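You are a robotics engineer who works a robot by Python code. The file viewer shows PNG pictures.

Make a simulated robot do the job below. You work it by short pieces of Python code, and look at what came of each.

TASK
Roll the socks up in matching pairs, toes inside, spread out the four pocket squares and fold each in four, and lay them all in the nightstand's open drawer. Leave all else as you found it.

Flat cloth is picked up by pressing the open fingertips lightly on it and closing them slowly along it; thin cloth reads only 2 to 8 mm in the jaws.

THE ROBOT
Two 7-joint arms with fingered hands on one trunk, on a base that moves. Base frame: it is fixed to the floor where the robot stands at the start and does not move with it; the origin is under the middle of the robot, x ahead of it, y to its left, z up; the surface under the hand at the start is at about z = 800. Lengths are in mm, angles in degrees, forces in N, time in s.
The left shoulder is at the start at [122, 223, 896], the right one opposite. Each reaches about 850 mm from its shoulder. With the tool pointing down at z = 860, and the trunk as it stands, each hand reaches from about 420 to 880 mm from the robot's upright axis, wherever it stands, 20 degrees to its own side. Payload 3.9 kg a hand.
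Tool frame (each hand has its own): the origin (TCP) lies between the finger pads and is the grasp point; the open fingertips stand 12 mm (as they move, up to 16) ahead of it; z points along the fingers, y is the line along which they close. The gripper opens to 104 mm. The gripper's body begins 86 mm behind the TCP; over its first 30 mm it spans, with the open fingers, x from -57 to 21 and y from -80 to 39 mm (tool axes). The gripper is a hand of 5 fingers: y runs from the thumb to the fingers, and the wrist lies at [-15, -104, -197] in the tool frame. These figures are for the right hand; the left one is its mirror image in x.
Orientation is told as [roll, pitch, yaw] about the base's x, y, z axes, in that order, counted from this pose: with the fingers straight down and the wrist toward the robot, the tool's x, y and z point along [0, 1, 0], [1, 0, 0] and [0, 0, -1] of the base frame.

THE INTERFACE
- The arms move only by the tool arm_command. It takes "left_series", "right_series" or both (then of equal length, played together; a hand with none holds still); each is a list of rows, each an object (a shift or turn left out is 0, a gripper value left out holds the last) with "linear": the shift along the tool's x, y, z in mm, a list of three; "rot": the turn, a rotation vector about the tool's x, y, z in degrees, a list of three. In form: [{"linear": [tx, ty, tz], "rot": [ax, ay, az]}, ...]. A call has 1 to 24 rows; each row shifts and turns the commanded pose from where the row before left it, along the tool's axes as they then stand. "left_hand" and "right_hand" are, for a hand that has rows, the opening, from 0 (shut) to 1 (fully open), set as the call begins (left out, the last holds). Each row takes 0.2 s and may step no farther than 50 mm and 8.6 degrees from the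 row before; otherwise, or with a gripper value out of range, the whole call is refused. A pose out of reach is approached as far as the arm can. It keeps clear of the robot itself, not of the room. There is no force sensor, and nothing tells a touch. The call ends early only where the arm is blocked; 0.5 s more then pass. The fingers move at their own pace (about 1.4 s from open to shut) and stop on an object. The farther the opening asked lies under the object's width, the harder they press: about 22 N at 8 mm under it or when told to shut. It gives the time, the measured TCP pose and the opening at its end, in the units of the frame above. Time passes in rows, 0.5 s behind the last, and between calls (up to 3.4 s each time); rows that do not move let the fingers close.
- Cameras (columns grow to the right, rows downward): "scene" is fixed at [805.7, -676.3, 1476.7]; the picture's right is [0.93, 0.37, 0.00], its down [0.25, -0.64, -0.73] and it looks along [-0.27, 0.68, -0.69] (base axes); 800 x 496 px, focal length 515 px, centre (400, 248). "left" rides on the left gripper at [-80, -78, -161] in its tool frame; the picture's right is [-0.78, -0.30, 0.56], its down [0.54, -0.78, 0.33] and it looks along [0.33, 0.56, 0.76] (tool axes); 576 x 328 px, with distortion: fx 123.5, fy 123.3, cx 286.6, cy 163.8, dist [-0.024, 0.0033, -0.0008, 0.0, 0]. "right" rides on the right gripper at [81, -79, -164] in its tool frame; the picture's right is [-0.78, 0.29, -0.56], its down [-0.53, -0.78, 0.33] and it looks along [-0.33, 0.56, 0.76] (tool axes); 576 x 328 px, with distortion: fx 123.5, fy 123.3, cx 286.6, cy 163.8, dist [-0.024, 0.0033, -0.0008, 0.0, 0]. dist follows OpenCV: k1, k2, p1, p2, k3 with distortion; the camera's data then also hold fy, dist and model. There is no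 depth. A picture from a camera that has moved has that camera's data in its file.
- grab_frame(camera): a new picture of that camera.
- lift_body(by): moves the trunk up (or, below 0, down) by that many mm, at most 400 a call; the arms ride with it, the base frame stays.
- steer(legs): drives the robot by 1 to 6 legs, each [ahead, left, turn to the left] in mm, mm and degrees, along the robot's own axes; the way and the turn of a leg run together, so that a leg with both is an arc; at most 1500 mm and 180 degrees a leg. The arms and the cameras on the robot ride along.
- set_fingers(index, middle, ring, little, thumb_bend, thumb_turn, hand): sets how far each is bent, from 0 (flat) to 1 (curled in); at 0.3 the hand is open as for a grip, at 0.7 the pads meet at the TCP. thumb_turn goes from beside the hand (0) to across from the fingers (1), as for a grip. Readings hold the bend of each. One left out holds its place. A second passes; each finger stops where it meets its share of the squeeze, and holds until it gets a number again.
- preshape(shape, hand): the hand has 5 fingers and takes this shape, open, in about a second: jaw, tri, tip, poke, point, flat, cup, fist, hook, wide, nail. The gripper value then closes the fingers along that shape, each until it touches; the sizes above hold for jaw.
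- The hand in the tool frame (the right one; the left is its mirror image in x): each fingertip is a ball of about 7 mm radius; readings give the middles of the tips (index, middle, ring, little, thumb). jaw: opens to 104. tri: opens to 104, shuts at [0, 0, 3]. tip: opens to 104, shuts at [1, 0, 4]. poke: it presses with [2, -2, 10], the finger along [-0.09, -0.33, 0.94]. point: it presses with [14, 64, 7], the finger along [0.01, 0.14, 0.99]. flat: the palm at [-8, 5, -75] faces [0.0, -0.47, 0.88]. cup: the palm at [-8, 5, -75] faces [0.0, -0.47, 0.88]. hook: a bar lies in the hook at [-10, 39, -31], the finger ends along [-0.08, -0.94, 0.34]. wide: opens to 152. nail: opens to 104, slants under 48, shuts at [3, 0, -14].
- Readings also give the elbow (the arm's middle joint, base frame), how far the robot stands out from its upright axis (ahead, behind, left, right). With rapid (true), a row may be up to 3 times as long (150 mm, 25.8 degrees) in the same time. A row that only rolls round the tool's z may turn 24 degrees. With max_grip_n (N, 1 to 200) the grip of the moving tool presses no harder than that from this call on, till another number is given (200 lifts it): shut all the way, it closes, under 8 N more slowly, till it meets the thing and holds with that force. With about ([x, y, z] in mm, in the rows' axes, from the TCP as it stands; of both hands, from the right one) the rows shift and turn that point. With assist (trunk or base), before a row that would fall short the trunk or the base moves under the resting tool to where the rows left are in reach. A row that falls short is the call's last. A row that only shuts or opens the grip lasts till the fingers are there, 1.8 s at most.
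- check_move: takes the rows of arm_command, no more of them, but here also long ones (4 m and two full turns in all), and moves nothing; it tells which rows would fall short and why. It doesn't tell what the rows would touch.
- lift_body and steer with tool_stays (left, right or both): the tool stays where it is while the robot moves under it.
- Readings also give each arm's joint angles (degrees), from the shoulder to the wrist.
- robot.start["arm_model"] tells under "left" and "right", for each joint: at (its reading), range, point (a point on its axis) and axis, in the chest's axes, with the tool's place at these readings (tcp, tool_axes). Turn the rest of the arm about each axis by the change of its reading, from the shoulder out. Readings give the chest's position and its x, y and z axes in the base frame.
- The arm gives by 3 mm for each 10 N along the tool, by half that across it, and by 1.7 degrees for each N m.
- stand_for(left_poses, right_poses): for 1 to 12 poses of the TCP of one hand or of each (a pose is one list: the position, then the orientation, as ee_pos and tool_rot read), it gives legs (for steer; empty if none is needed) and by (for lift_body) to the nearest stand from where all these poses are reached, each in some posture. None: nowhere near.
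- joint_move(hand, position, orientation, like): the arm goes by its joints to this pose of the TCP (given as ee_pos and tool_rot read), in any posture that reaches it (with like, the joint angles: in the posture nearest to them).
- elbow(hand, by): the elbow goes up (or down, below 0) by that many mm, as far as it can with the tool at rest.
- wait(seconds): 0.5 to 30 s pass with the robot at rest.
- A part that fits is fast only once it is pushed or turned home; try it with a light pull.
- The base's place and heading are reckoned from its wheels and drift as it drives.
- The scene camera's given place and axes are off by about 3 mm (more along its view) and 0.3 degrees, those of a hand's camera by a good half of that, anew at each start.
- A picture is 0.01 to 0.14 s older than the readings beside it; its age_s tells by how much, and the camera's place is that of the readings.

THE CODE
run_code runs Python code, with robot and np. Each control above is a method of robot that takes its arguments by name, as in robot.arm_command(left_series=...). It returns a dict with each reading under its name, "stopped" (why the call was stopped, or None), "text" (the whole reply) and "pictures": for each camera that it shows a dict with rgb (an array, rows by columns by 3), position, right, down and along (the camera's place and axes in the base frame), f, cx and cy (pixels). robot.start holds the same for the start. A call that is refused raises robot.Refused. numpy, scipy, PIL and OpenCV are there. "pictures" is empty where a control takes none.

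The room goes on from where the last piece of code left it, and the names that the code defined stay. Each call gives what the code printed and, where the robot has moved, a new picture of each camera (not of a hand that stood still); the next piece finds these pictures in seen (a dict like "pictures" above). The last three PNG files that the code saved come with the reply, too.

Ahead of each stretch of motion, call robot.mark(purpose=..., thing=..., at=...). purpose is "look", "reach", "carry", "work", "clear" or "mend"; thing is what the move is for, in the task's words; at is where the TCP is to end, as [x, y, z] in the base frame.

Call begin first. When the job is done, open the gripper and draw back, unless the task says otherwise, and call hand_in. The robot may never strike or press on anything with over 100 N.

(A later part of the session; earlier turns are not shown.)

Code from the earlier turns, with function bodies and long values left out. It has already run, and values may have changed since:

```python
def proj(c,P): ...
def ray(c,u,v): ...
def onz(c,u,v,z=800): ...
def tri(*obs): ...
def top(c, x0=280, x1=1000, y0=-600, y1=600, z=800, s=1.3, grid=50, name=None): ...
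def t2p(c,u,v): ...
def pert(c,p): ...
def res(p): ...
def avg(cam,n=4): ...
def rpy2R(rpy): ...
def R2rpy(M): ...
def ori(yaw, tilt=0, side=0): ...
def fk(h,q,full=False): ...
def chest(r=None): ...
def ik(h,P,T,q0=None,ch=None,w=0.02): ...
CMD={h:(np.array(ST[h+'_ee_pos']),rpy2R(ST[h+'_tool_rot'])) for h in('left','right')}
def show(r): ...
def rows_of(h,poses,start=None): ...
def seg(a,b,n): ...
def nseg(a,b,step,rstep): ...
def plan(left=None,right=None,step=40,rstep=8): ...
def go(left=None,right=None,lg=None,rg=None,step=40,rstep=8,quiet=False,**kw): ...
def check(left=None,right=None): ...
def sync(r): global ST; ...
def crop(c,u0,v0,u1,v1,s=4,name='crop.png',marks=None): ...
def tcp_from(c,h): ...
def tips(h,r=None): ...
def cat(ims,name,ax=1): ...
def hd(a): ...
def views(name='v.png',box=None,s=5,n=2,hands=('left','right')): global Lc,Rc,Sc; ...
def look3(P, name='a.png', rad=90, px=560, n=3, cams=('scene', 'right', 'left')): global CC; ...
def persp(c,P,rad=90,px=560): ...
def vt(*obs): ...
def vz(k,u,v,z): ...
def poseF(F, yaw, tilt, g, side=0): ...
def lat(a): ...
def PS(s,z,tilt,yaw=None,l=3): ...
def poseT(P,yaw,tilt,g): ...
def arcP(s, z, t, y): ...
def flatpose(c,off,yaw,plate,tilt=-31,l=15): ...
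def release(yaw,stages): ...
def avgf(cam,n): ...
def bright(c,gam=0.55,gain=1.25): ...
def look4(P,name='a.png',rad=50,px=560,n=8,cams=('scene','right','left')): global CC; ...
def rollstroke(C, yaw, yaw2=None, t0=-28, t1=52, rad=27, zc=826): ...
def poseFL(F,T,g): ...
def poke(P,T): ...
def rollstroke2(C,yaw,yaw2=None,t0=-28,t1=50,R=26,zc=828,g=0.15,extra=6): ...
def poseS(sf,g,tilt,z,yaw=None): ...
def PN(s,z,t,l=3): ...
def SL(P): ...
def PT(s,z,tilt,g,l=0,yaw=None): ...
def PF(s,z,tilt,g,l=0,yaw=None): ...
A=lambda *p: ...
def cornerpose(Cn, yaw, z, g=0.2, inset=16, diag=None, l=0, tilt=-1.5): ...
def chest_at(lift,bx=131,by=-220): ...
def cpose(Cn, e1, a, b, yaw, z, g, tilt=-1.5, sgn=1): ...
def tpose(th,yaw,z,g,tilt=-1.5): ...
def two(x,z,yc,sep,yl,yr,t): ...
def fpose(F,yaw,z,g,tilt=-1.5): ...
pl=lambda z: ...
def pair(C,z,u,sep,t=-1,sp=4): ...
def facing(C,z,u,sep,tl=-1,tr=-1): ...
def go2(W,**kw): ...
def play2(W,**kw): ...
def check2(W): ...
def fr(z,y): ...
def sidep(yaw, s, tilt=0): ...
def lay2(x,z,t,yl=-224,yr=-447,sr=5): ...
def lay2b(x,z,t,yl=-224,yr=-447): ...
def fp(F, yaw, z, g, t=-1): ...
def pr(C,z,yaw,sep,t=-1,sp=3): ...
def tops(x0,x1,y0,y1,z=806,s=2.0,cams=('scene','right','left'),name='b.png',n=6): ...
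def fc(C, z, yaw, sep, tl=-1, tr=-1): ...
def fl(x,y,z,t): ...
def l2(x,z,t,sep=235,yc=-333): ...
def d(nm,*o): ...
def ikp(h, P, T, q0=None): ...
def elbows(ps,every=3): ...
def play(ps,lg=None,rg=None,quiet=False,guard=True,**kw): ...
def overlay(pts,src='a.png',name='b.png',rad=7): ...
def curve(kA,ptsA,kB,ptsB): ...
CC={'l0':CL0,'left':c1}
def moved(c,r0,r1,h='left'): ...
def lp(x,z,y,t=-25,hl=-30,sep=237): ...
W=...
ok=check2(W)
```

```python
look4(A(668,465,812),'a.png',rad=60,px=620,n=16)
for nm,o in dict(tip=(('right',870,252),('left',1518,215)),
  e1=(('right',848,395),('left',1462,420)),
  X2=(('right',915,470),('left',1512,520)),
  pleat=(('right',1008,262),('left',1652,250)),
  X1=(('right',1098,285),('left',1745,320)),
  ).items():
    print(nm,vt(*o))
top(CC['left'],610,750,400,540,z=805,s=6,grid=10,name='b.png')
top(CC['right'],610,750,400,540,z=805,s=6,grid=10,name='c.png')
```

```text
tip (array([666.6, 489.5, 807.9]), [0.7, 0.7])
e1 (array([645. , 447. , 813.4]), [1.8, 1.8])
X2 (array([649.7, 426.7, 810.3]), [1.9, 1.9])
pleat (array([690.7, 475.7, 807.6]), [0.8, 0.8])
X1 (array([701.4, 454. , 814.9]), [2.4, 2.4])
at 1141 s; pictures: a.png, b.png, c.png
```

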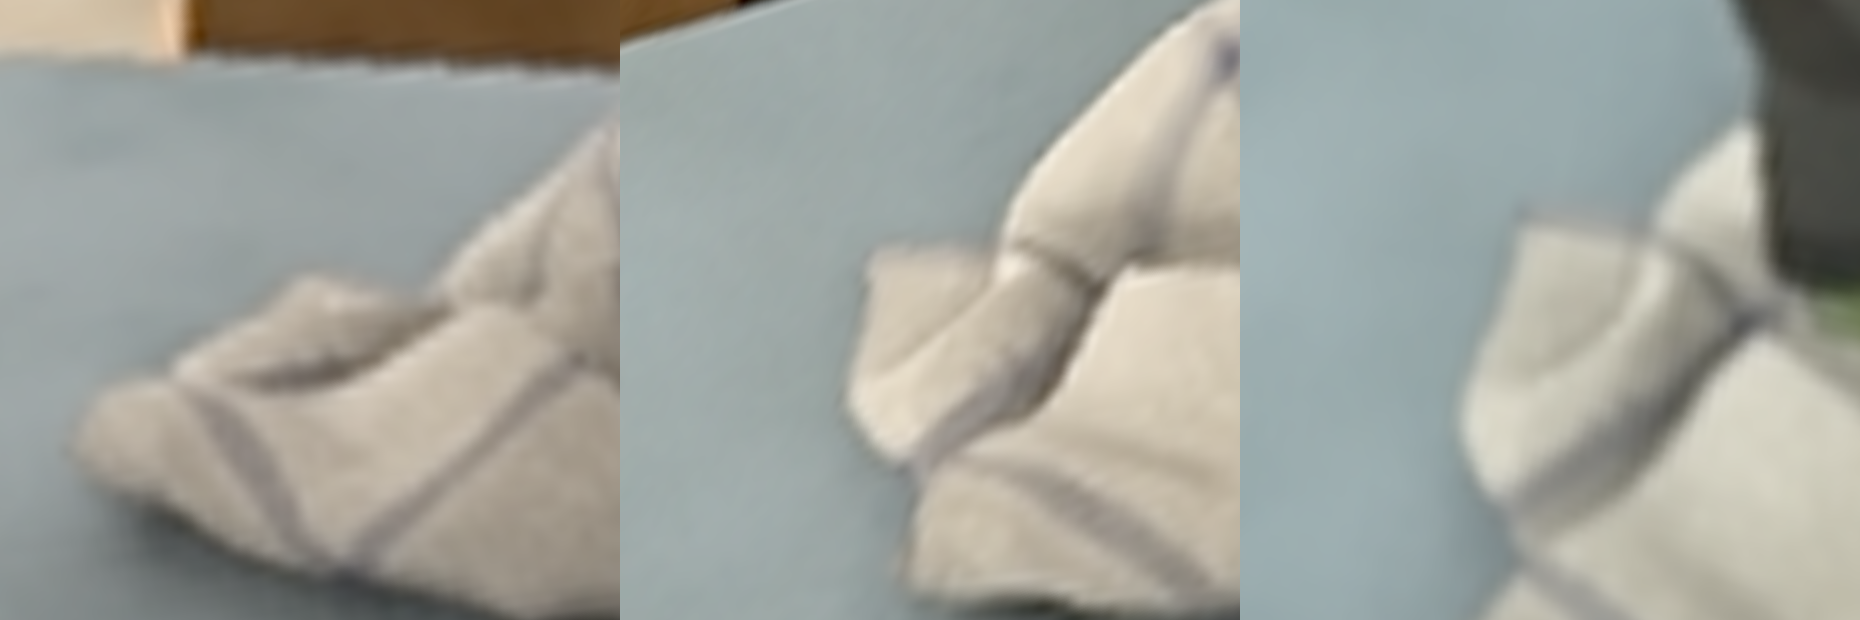

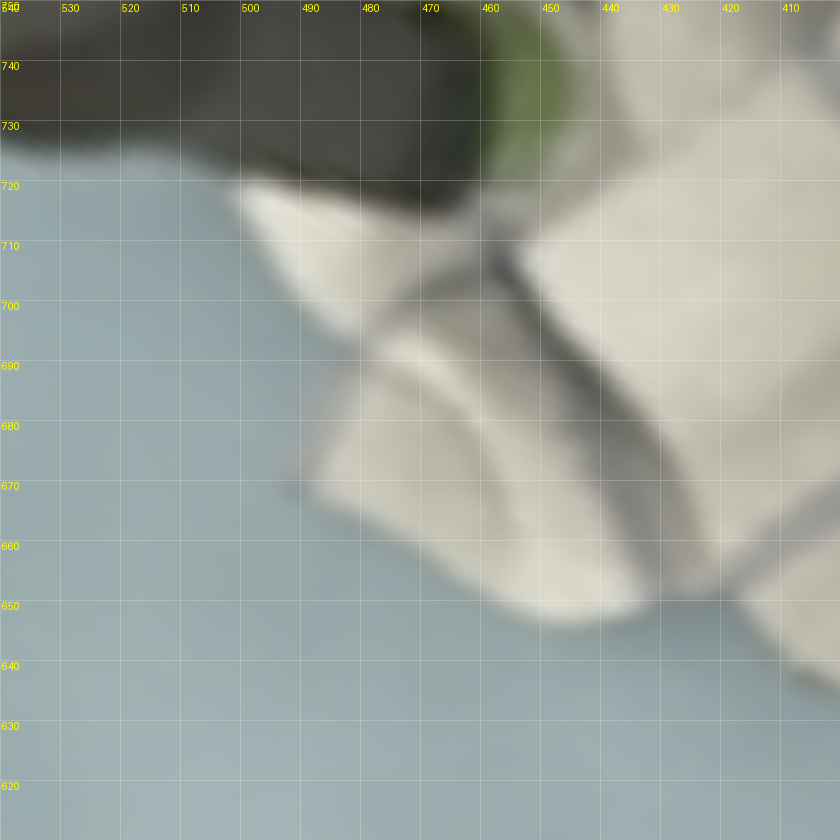

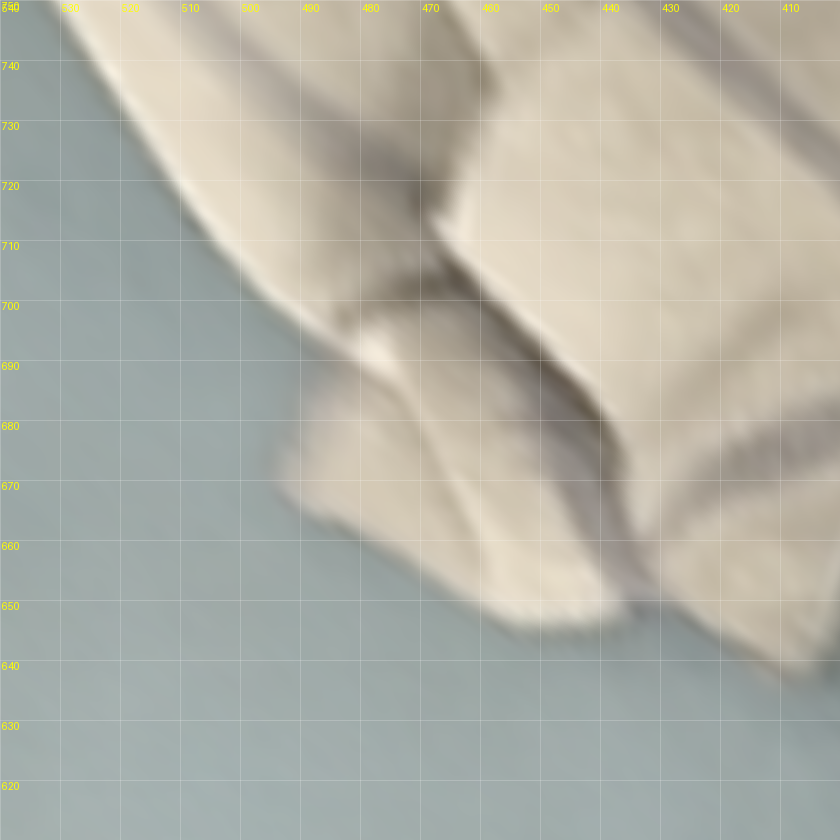

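```python
P=A(668,469,811.3);T=ori(-28,-1)
W=[(P+A(0,-8,75),T),(P+A(0,0,30),T),(P+A(0,0,10),T),(P,T)]
r=check(left=W)
if 'every row' in r['text']:
    robot.mark(purpose='reach',thing='grey pocket square',at=P.tolist())
    go(left=W,lg=.28,max_grip_n=7)
    play(dict(left=[(P,T)]*8),lg=0,max_grip_n=7)
    look4(A(668,465,815),'a.png',rad=70,px=620,n=8)
```

```text
every row is in reach
left fingertips at the last pose, as now bent (base frame): [[693.0, 451.0, 807.0], [701.0, 466.0, 807.0], [709.0, 481.0, 811.0], [718.0, 493.0, 823.0], [642.0, 485.0, 807.0]]
t 1142.5 stopped None
left [668.2, 470.9, 812.6] [-0.2, -0.9, -27.9] w 28.7 err [0.2 1.9 1.3] bend [0.59, 0.59, 0.59, 0.58, 0.6, 1.0] q [95, 66, -105, 99, 81, -36, 10]
right [600.3, 39.3, 1010.1] [-0.5, -0.4, 14.8] w 32.0 err [ 0.3 -0.7  0.1] bend [0.58, 0.58, 0.58, 0.58, 0.57, 1.0] q [112, 47, -88, 119, 74, -77, 60]
t 1144.8 stopped None
left [669.2, 470.0, 812.9] [-0.1, -1.2, -28.1] w 0.0 err [1.2 1.  1.6] bend [0.7, 0.72, 0.72, 0.72, 0.7, 1.0] q [95, 66, -105, 99, 80, -36, 10]
right [600.4, 39.1, 1009.9] [-0.5, -0.4, 14.8] w 32.0 err [ 0.4 -0.9 -0.1] bend [0.58, 0.58, 0.58, 0.58, 0.57, 1.0] q [112, 47, -88, 119, 74, -77, 60]
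at 1145 s; pictures: scene, left, a.png
```

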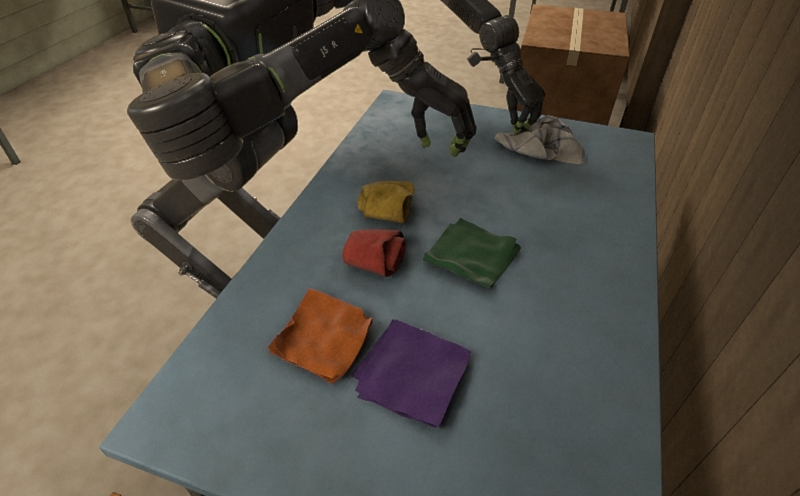

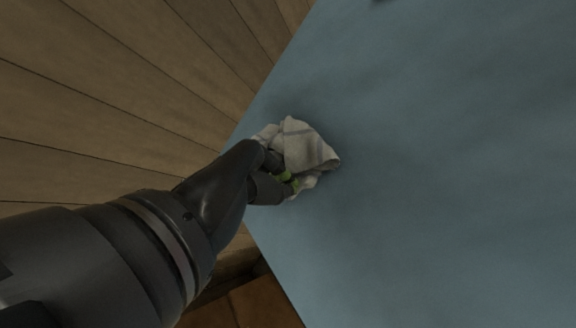

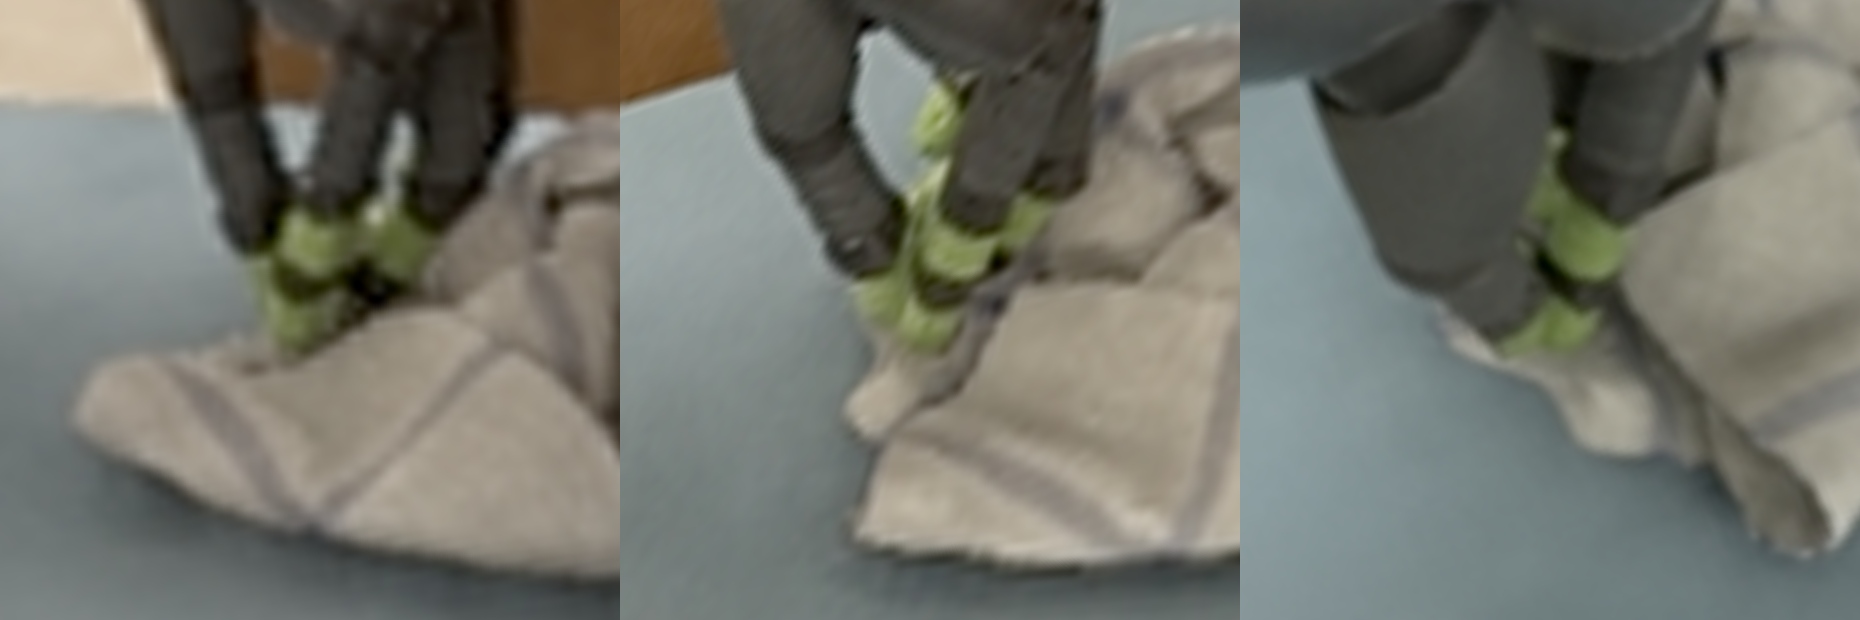

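```python
robot.mark(purpose='work',thing='spread grey pocket square',at=[668,469,852])
play(dict(left=[(P+A(0,0,z),T) for z in (5,12,24,40)]),max_grip_n=7)
look4(A(668,465,835),'a.png',rad=70,px=620,n=8)
```

```text
t 1146.2 stopped None
left [668.6, 471.6, 849.7] [-0.1, -1.0, -28.0] w 0.0 err [ 0.6  2.6 -1.6] bend [0.7, 0.71, 0.71, 0.71, 0.7, 1.0] q [98, 67, -102, 100, 83, -42, 9]
right [600.2, 39.9, 1009.9] [-0.5, -0.4, 14.8] w 32.0 err [ 0.2 -0.1 -0.1] bend [0.58, 0.58, 0.58, 0.58, 0.57, 1.0] q [112, 47, -88, 119, 74, -77, 60]
at 1149 s; pictures: scene, left, a.png
```

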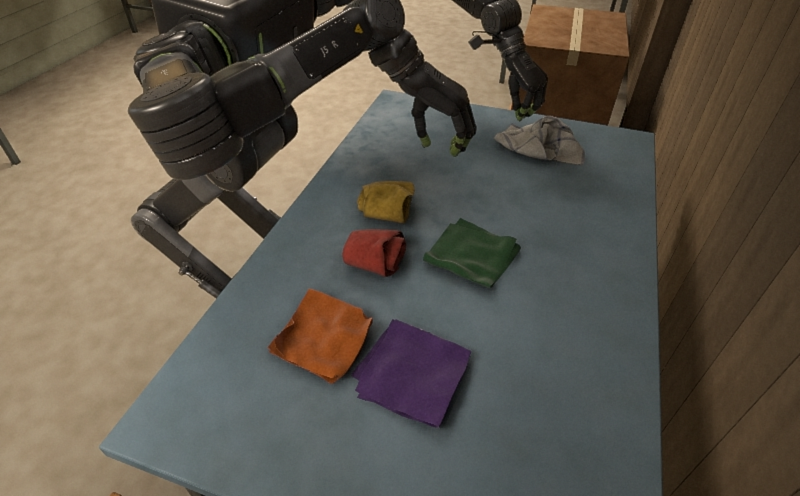

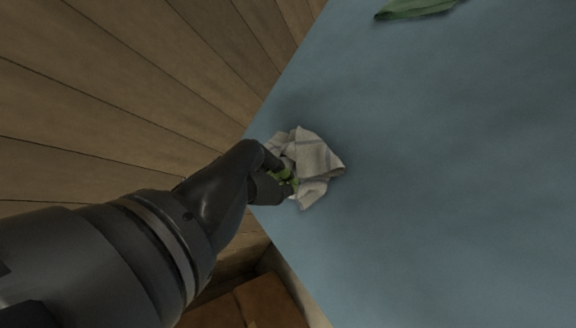

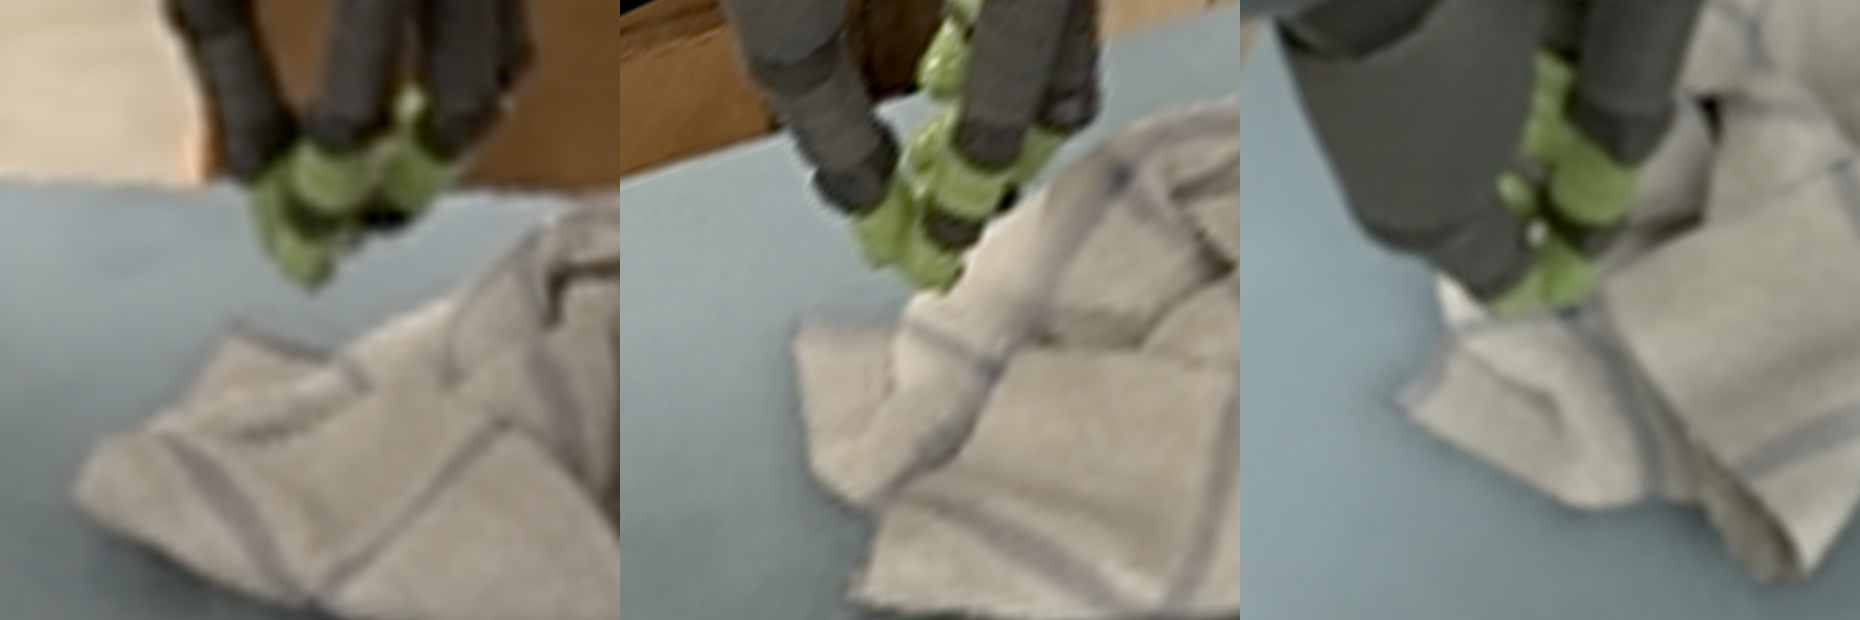

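```python
look4(A(755,460,835),'a.png',rad=90,px=620,n=12)
```

```text
at 1155 s; pictures: a.png
```

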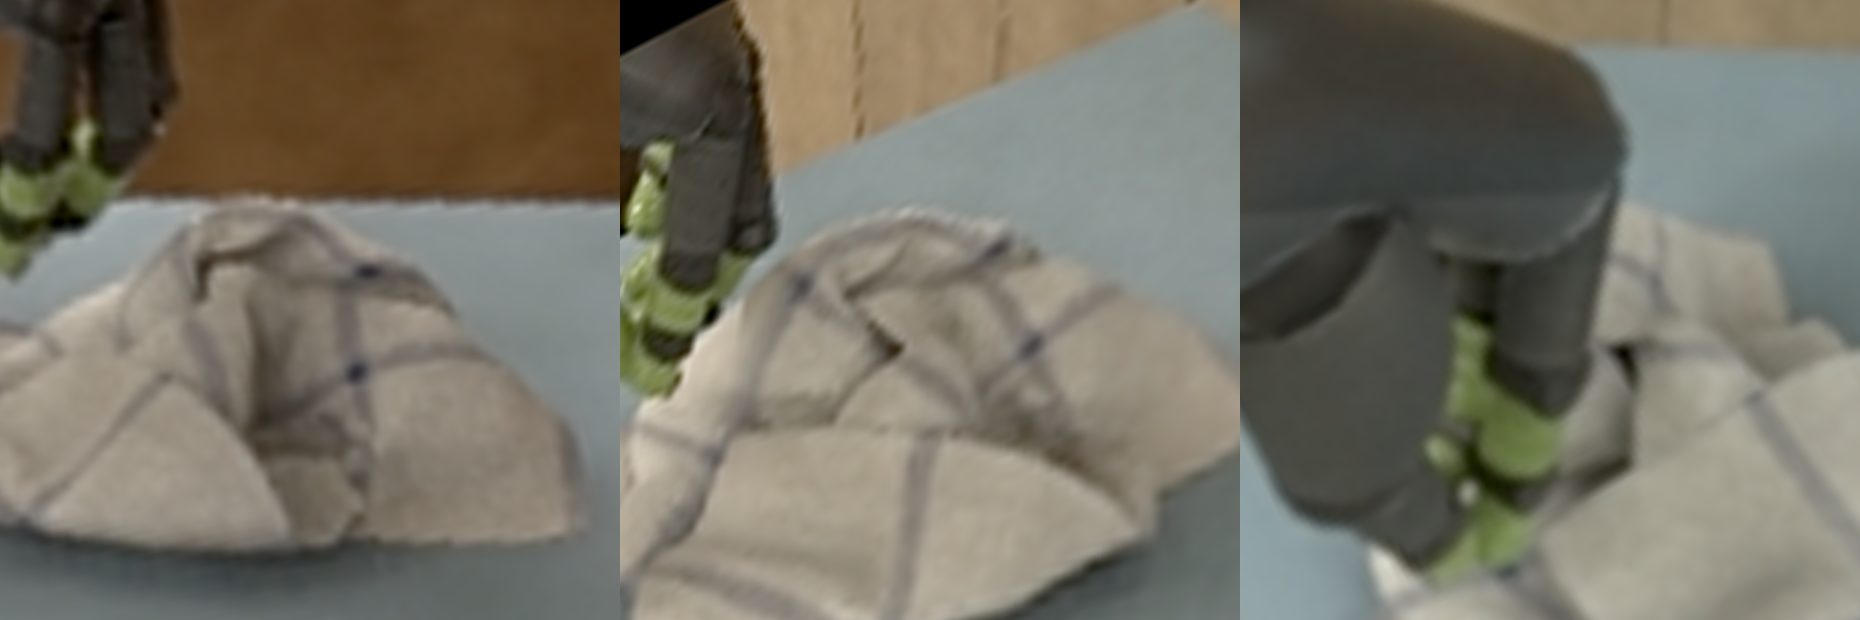

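```python
print(vt(('scene',357,371),('right',1032,347),('left',1655,280)))
print(vt(('scene',366,271),('right',998,247)))
print(vt(('scene',250,208),('right',905,212)))
print(vt(('scene',200,270),('right',850,292)))
print(vt(('right',895,350),('left',1622,352)))
```

```text
(array([770.1, 429.7, 834.1]), [1.4, 0.9, 1.6])
(array([771.9, 450.4, 854.8]), [1.1, 1.1])
(array([739.6, 449.8, 877.2]), [3.4, 3.4])
(array([724.8, 455.6, 853.3]), [3.2, 3.2])
(array([728.3, 438.7, 846.2]), [0.1, 0.1])
at 1155 s; pictures: none, as the robot has not moved
```

```python
P=A(752,457,840);T=ori(-15,-3)
W=[(A(680,468,895),ori(-25,-1)),(A(735,460,905),T),(P+A(0,0,35),T),(P,T)]
r=check(left=W)
if 'every row' in r['text']:
    robot.mark(purpose='mend',thing='grey pocket square: new pinch after a miss',at=P.tolist())
    go(left=W,lg=.68,step=30,max_grip_n=7)
    play(dict(left=[(P,T)]*9),lg=0,max_grip_n=7)
    robot.mark(purpose='work',thing='spread grey pocket square',at=[745,450,900])
    play(dict(left=[(P+A(-z*.1,-z*.1,z),T) for z in (8,20,38,60)]),max_grip_n=7)
    look4(A(745,450,860),'a.png',rad=120,px=620,n=6)
```

```text
every row is in reach
left fingertips at the last pose, as now bent (base frame): [[756.0, 451.0, 834.0], [759.0, 468.0, 836.0], [763.0, 485.0, 839.0], [769.0, 499.0, 851.0], [750.0, 460.0, 836.0]]
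t 1159.8 stopped None
left [752.9, 459.3, 838.9] [0.0, -3.1, -15.3] w 69.0 err [ 0.9  2.3 -1.1] bend [0.43, 0.43, 0.43, 0.43, 0.44, 0.99] q [97, 54, -104, 86, 74, -39, 27]
right [600.3, 39.8, 1009.8] [-0.5, -0.4, 14.8] w 32.0 err [ 0.3 -0.2 -0.2] bend [0.58, 0.58, 0.58, 0.58, 0.57, 1.0] q [112, 47, -88, 120, 74, -77, 60]
t 1162.2 stopped None
left [752.5, 459.4, 838.5] [0.0, -3.1, -15.2] w 11.6 err [ 0.5  2.4 -1.5] bend [0.68, 0.68, 0.69, 0.44, 0.61, 1.0] q [97, 54, -104, 86, 74, -39, 27]
right [600.2, 39.7, 1009.7] [-0.5, -0.4, 14.8] w 32.0 err [ 0.2 -0.3 -0.3] bend [0.58, 0.58, 0.58, 0.58, 0.57, 1.0] q [112, 47, -88, 120, 74, -77, 60]
t 1163.7 stopped None
left [746.7, 453.1, 898.7] [0.0, -3.1, -15.2] w 0.0 err [ 0.7  2.1 -1.3] bend [0.69, 0.71, 0.72, 0.44, 0.7, 1.0] q [104, 56, -103, 90, 78, -46, 26]
right [600.3, 39.6, 1009.9] [-0.5, -0.4, 14.8] w 32.0 err [ 0.3 -0.4 -0.1] bend [0.58, 0.58, 0.58, 0.58, 0.57, 1.0] q [112, 47, -88, 120, 74, -77, 60]
at 1164 s; pictures: scene, left, a.png
```

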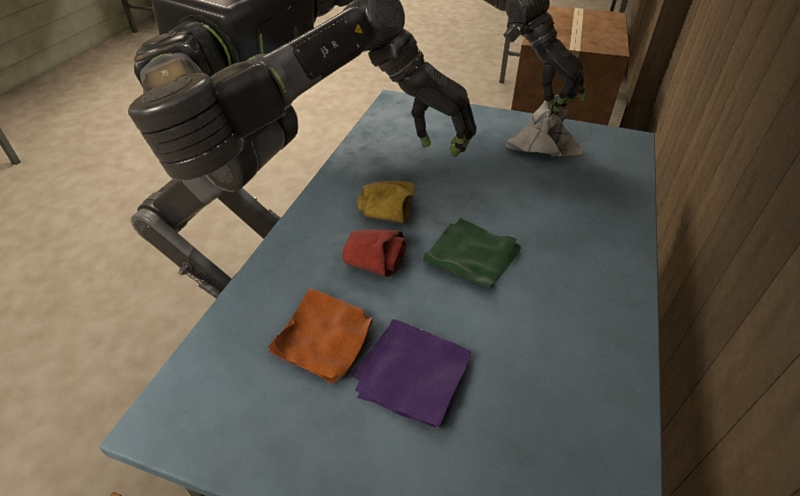

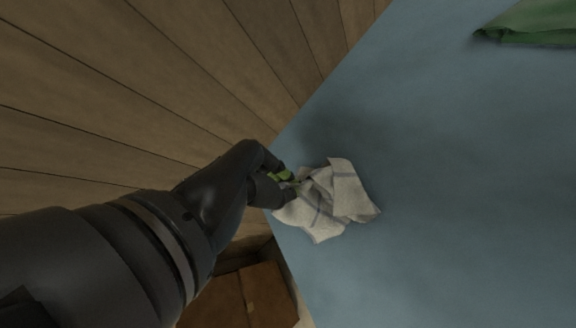

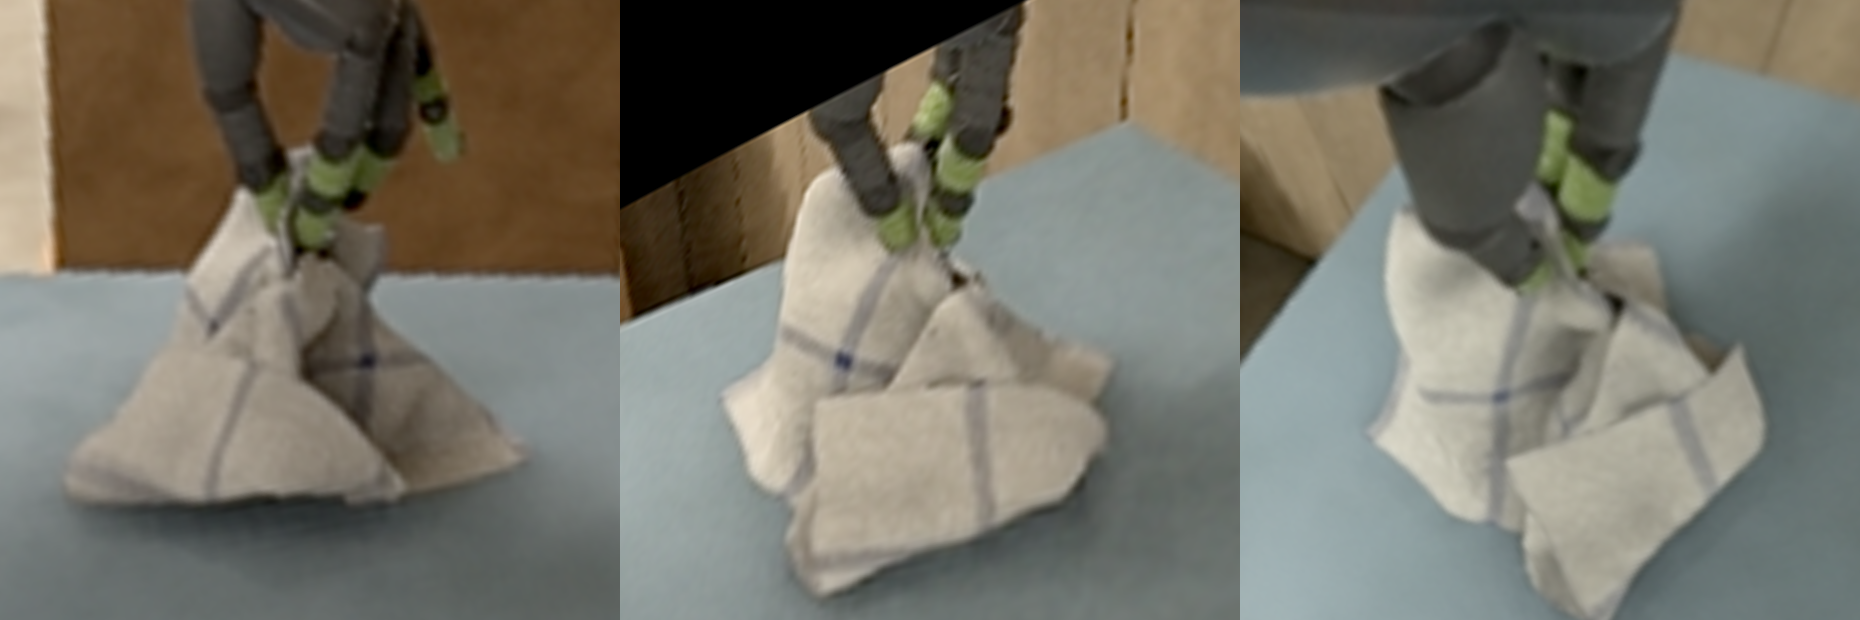

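```python
W=[(A(725,425,1000),ori(-15,-6)),(A(680,350,1135),ori(-15,-15))]
r=check(left=W)
if 'every row' in r['text']:
    robot.mark(purpose='work',thing='spread grey pocket square',at=[680,350,1135])
    go(left=W,step=30,max_grip_n=7)
    look4(A(680,350,1010),'a.png',rad=180,px=620,n=8)
```

```text
every row is in reach
left fingertips at the last pose, as now bent (base frame): [[684.0, 345.0, 1132.0], [685.0, 363.0, 1129.0], [687.0, 379.0, 1134.0], [729.0, 385.0, 1158.0], [672.0, 354.0, 1128.0]]
t 1166.7 stopped None
left [681.1, 353.5, 1134.4] [-0.1, -14.9, -14.9] w 0.0 err [ 1.1  3.5 -0.6] bend [0.7, 0.71, 0.72, 0.44, 0.7, 1.0] q [126, 53, -92, 106, 79, -66, 44]
right [600.3, 39.3, 1009.6] [-0.5, -0.4, 14.8] w 32.0 err [ 0.3 -0.7 -0.4] bend [0.58, 0.58, 0.58, 0.58, 0.57, 1.0] q [112, 47, -88, 119, 74, -77, 60]
at 1170 s; pictures: scene, left, a.png
```

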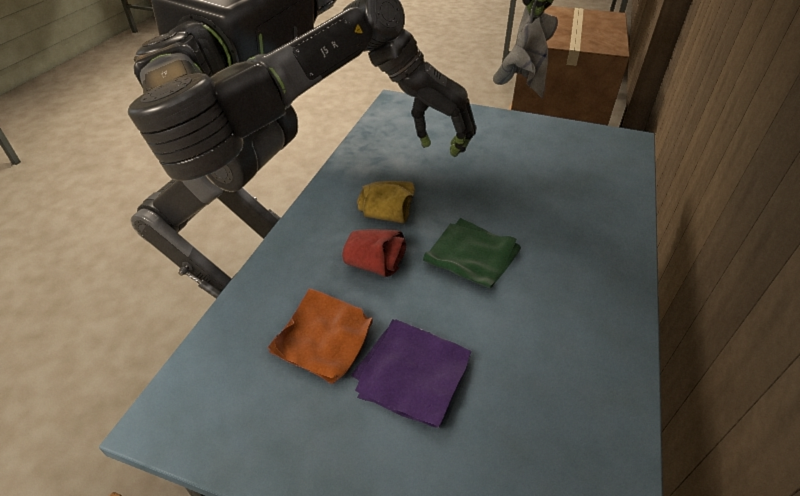

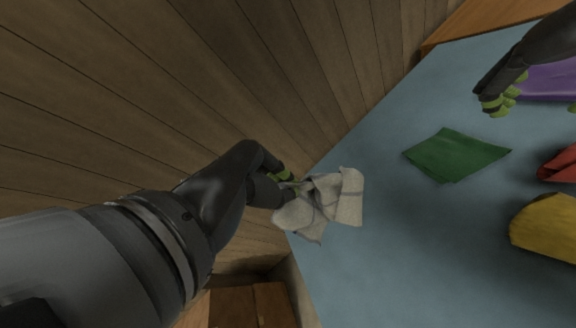

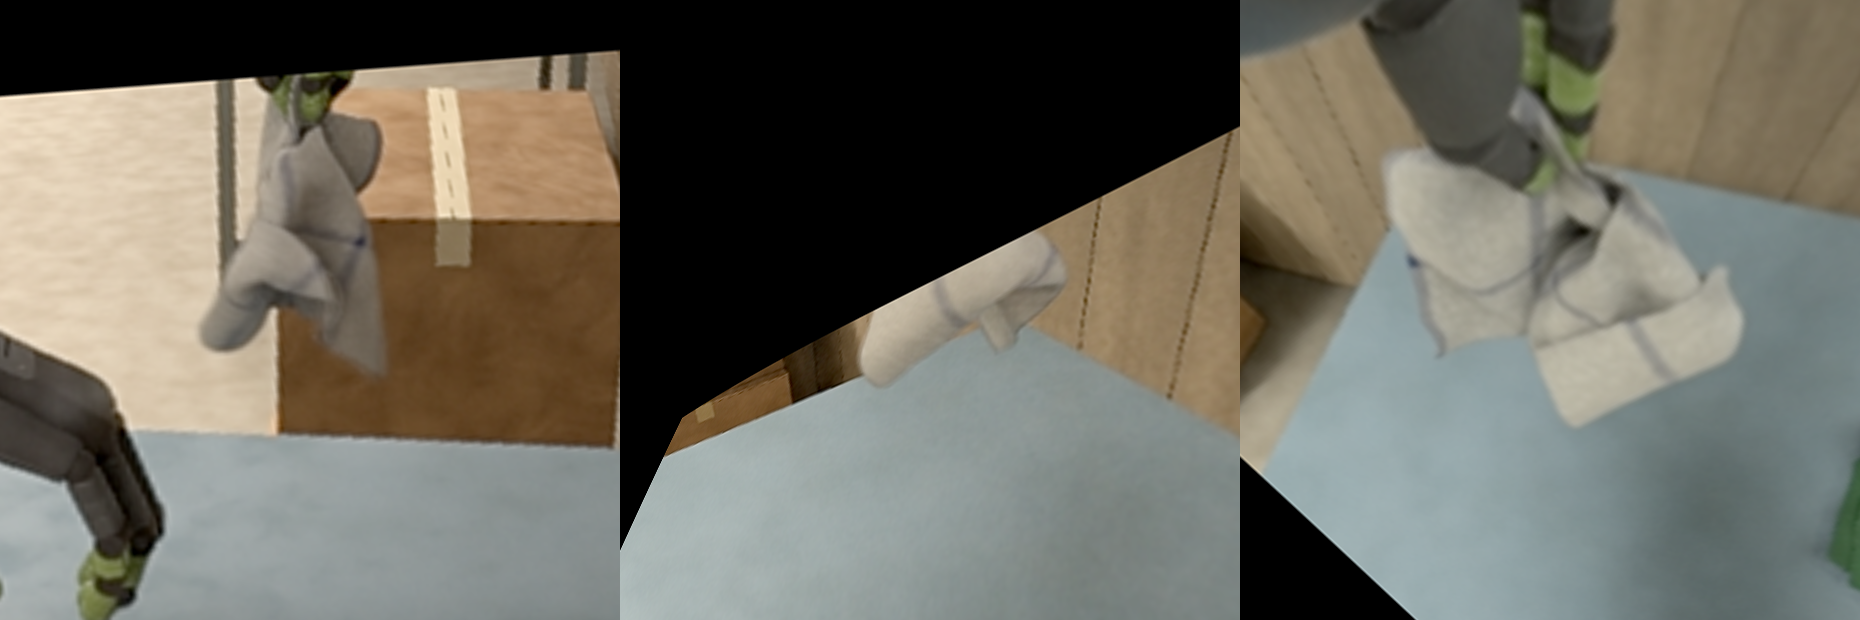

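```python
look4(A(680,350,1045),'a.png',rad=115,px=900,n=16,cams=('scene','left'))
```

```text
at 1170 s; pictures: a.png
```

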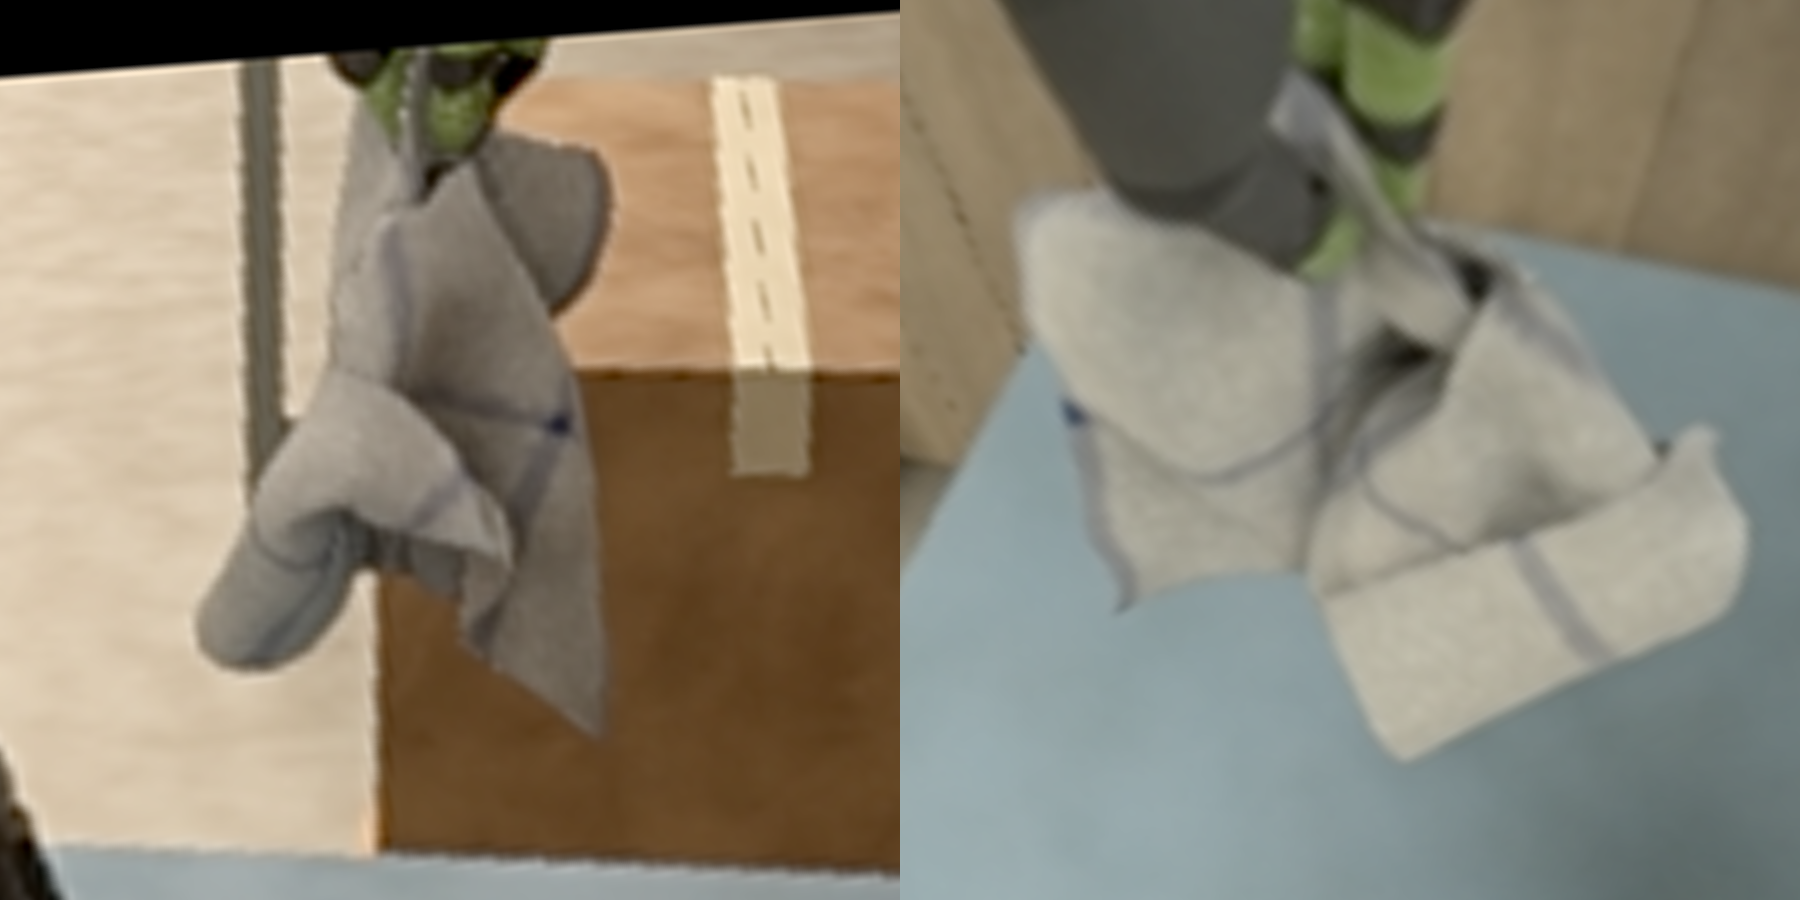

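```python
W=[(A(640,110,1005),sidep(12,25)),(A(690,215,990),sidep(10,52))]
r=check(right=W);print(elbows(plan(None,W)))
if 'every row' in r['text']:
    robot.mark(purpose='reach',thing='corner of grey pocket square',at=[690,215,990])
    go(right=W,rg=.3,max_grip_n=7)
    look4(A(690,345,1035),'a.png',rad=120,px=620,n=12)
```

```text
every row is in reach
right fingertips at the last pose, as now bent (base frame): [[713.0, 224.0, 992.0], [714.0, 213.0, 978.0], [717.0, 200.0, 968.0], [722.0, 183.0, 964.0], [667.0, 211.0, 988.0]]
{'right': array([[ 397., -279., 1163.],
       [ 414., -267., 1120.],
       [ 441., -229., 1065.],
       [ 448., -211., 1041.]])}
t 1172.0 stopped None
left [680.7, 353.6, 1134.3] [-0.2, -14.9, -14.9] w 0.0 err [ 0.7  3.6 -0.7] bend [0.7, 0.71, 0.72, 0.44, 0.7, 1.0] q [126, 53, -92, 106, 79, -66, 44]
right [690.3, 214.7, 989.5] [51.6, -0.2, 9.8] w 32.0 err [ 0.3 -0.3 -0.5] bend [0.58, 0.58, 0.58, 0.58, 0.57, 1.0] q [88, 32, -79, 95, 76, -37, 73]
at 1173 s; pictures: scene, right, a.png
```

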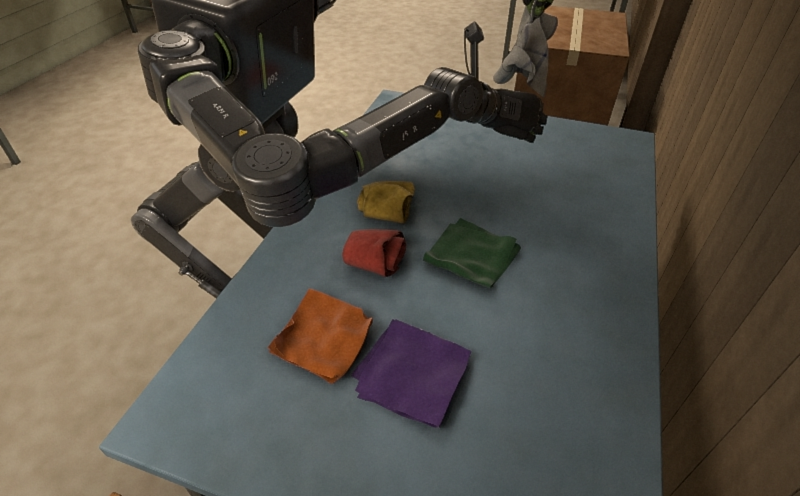

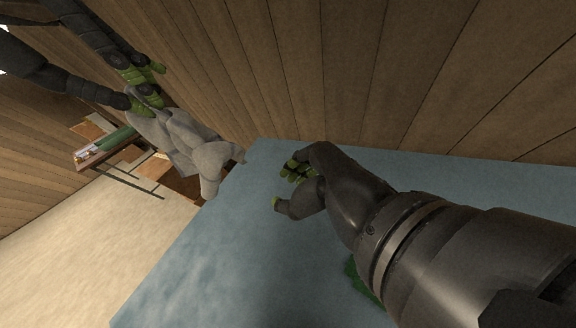

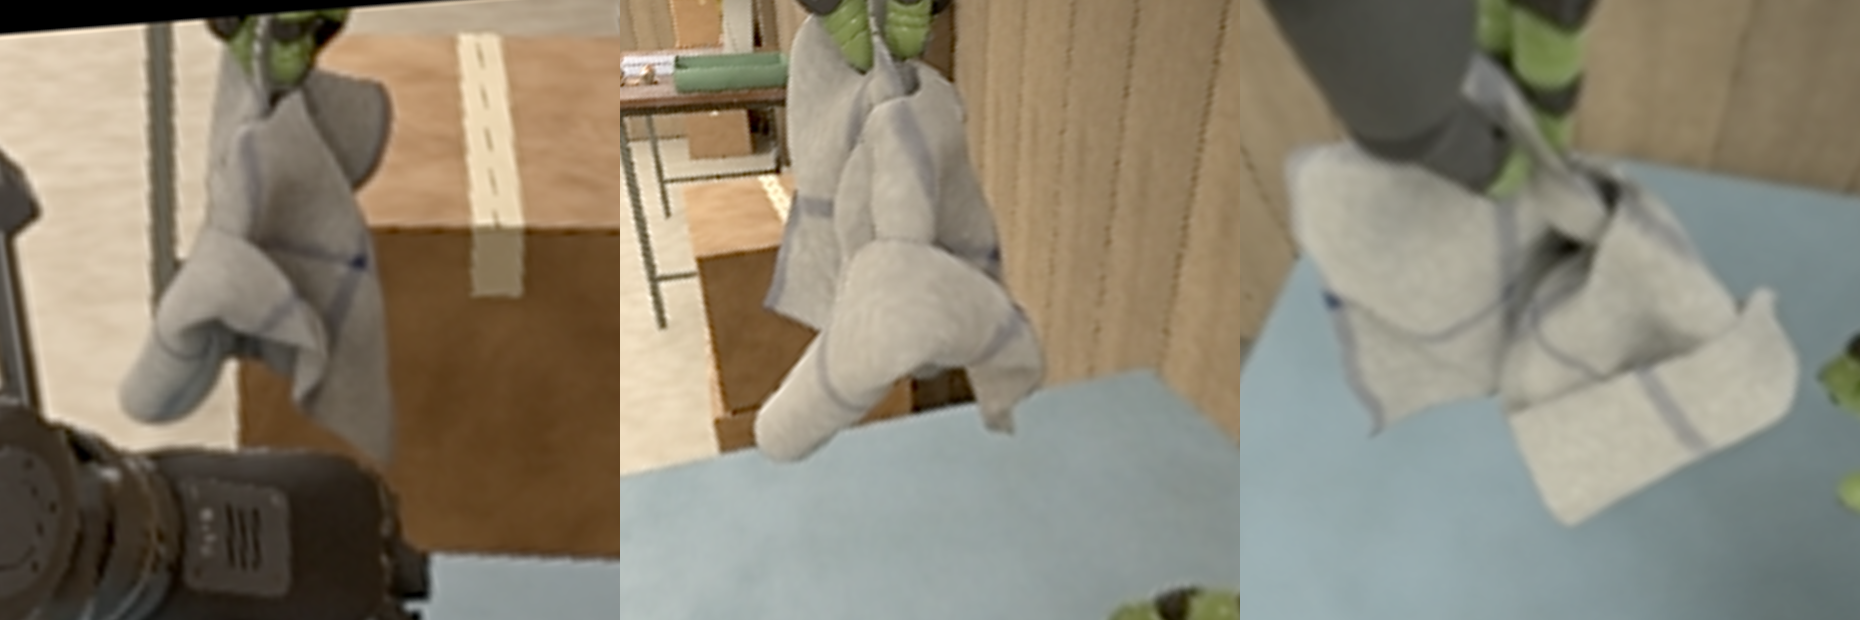

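```python
Lp=CMD['left'][0]
d('leftend',('right',765,305),('left',1375,435))
d('farend',('scene',388,472),('right',1012,432))
d('cross',('scene',358,262),('right',995,256))
d('curl far',('scene',298,405),('right',985,425),('left',1765,292))
d('curl far2',('scene',322,372),('right',1040,380),('left',1795,350))
d('roll end',('scene',140,418),('right',778,460),('left',1570,522))
d('flapcorner',('scene',210,228),('right',870,240),('left',1510,412))
look4(A(705,335,1000),'b.png',rad=70,px=620,n=16)
```

```text
leftend [ 629.4  396.1 1021. ] [0.0, 0.0] 133
farend [723.  335.1 973.9] [2.2, 2.2] 167
cross [ 709.9  330.3 1061.5] [0.4, 0.4] 82
curl far [ 696.2  266.9 1039. ] [7.4, 12.5, 16.4] 128
curl far2 [ 696.7  258.2 1049.3] [7.5, 5.8, 9.0] 127
roll end [625.4 320.2 996.2] [1.4, 0.7, 2.0] 152
flapcorner [ 651.3  343.6 1064.3] [3.4, 16.2, 17.0] 77
at 1173 s; pictures: b.png
```

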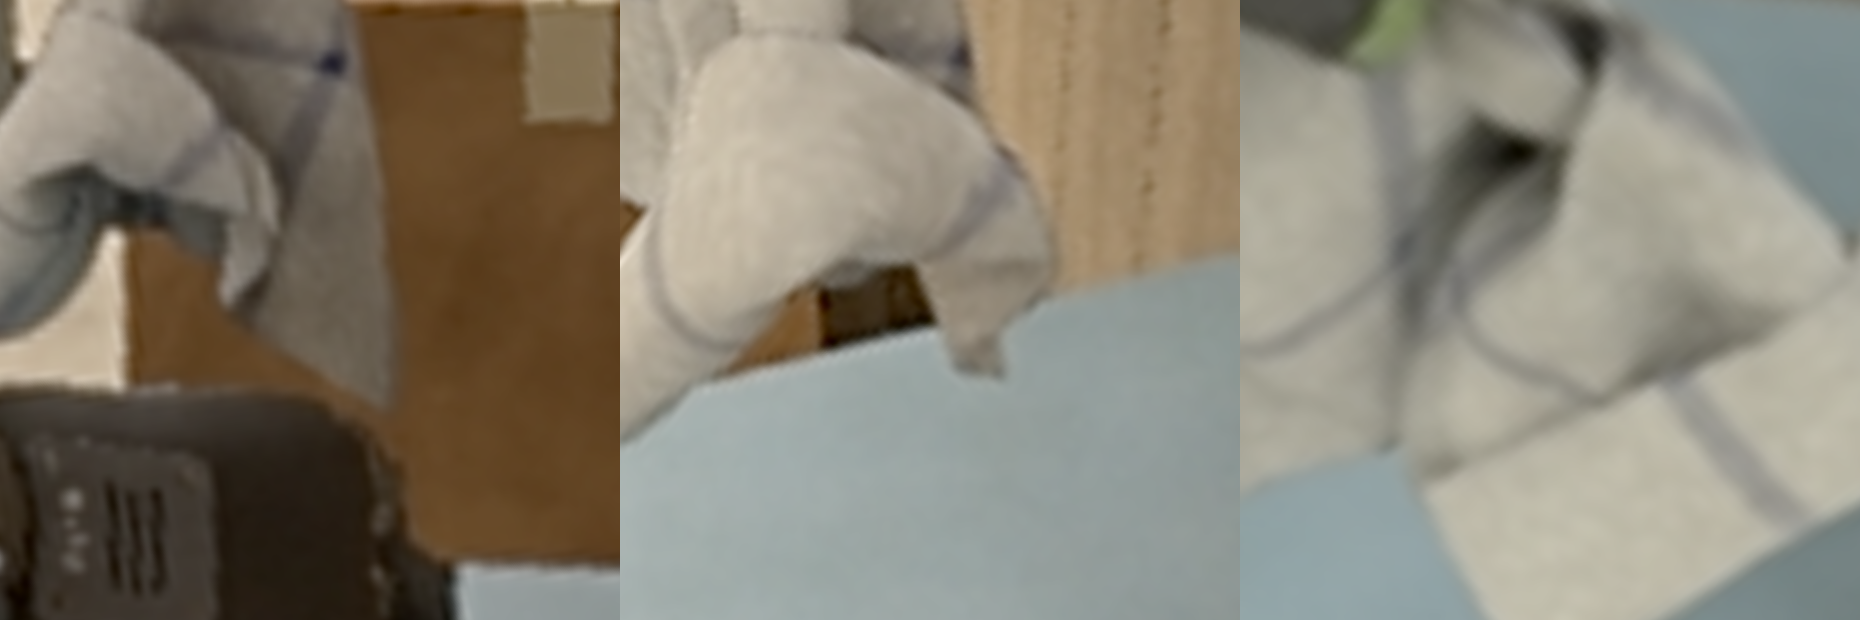

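```python
d('tip',('scene',390,412),('right',1004,379))
d('E2 stripe',('scene',252,324),('right',972,372))
d('E2 end',('scene',222,302),('right',950,368))
d('E2 up',('scene',222,215),('right',918,265))
d('curl',('scene',278,230),('right',1055,260))
d('E1 mid',('scene',395,300),('right',1005,325))
look4(A(705,315,1000),'a.png',rad=50,px=900,n=24,cams=('scene','right'))
```

```text
tip [723.5 333.7 976. ] [0.2, 0.2] 166
E2 stripe [ 696.7  290.4 1016.7] [0.3, 0.3] 134
E2 end [ 690.4  285.5 1023.4] [0.9, 0.9] 129
E2 up [ 689.1  298.6 1038. ] [0.9, 0.9] 110
curl [ 704.5  275.4 1047.1] [0.8, 0.8] 118
E1 mid [ 722.3  329.2 1001.2] [5.0, 5.0] 142
at 1173 s; pictures: a.png
```

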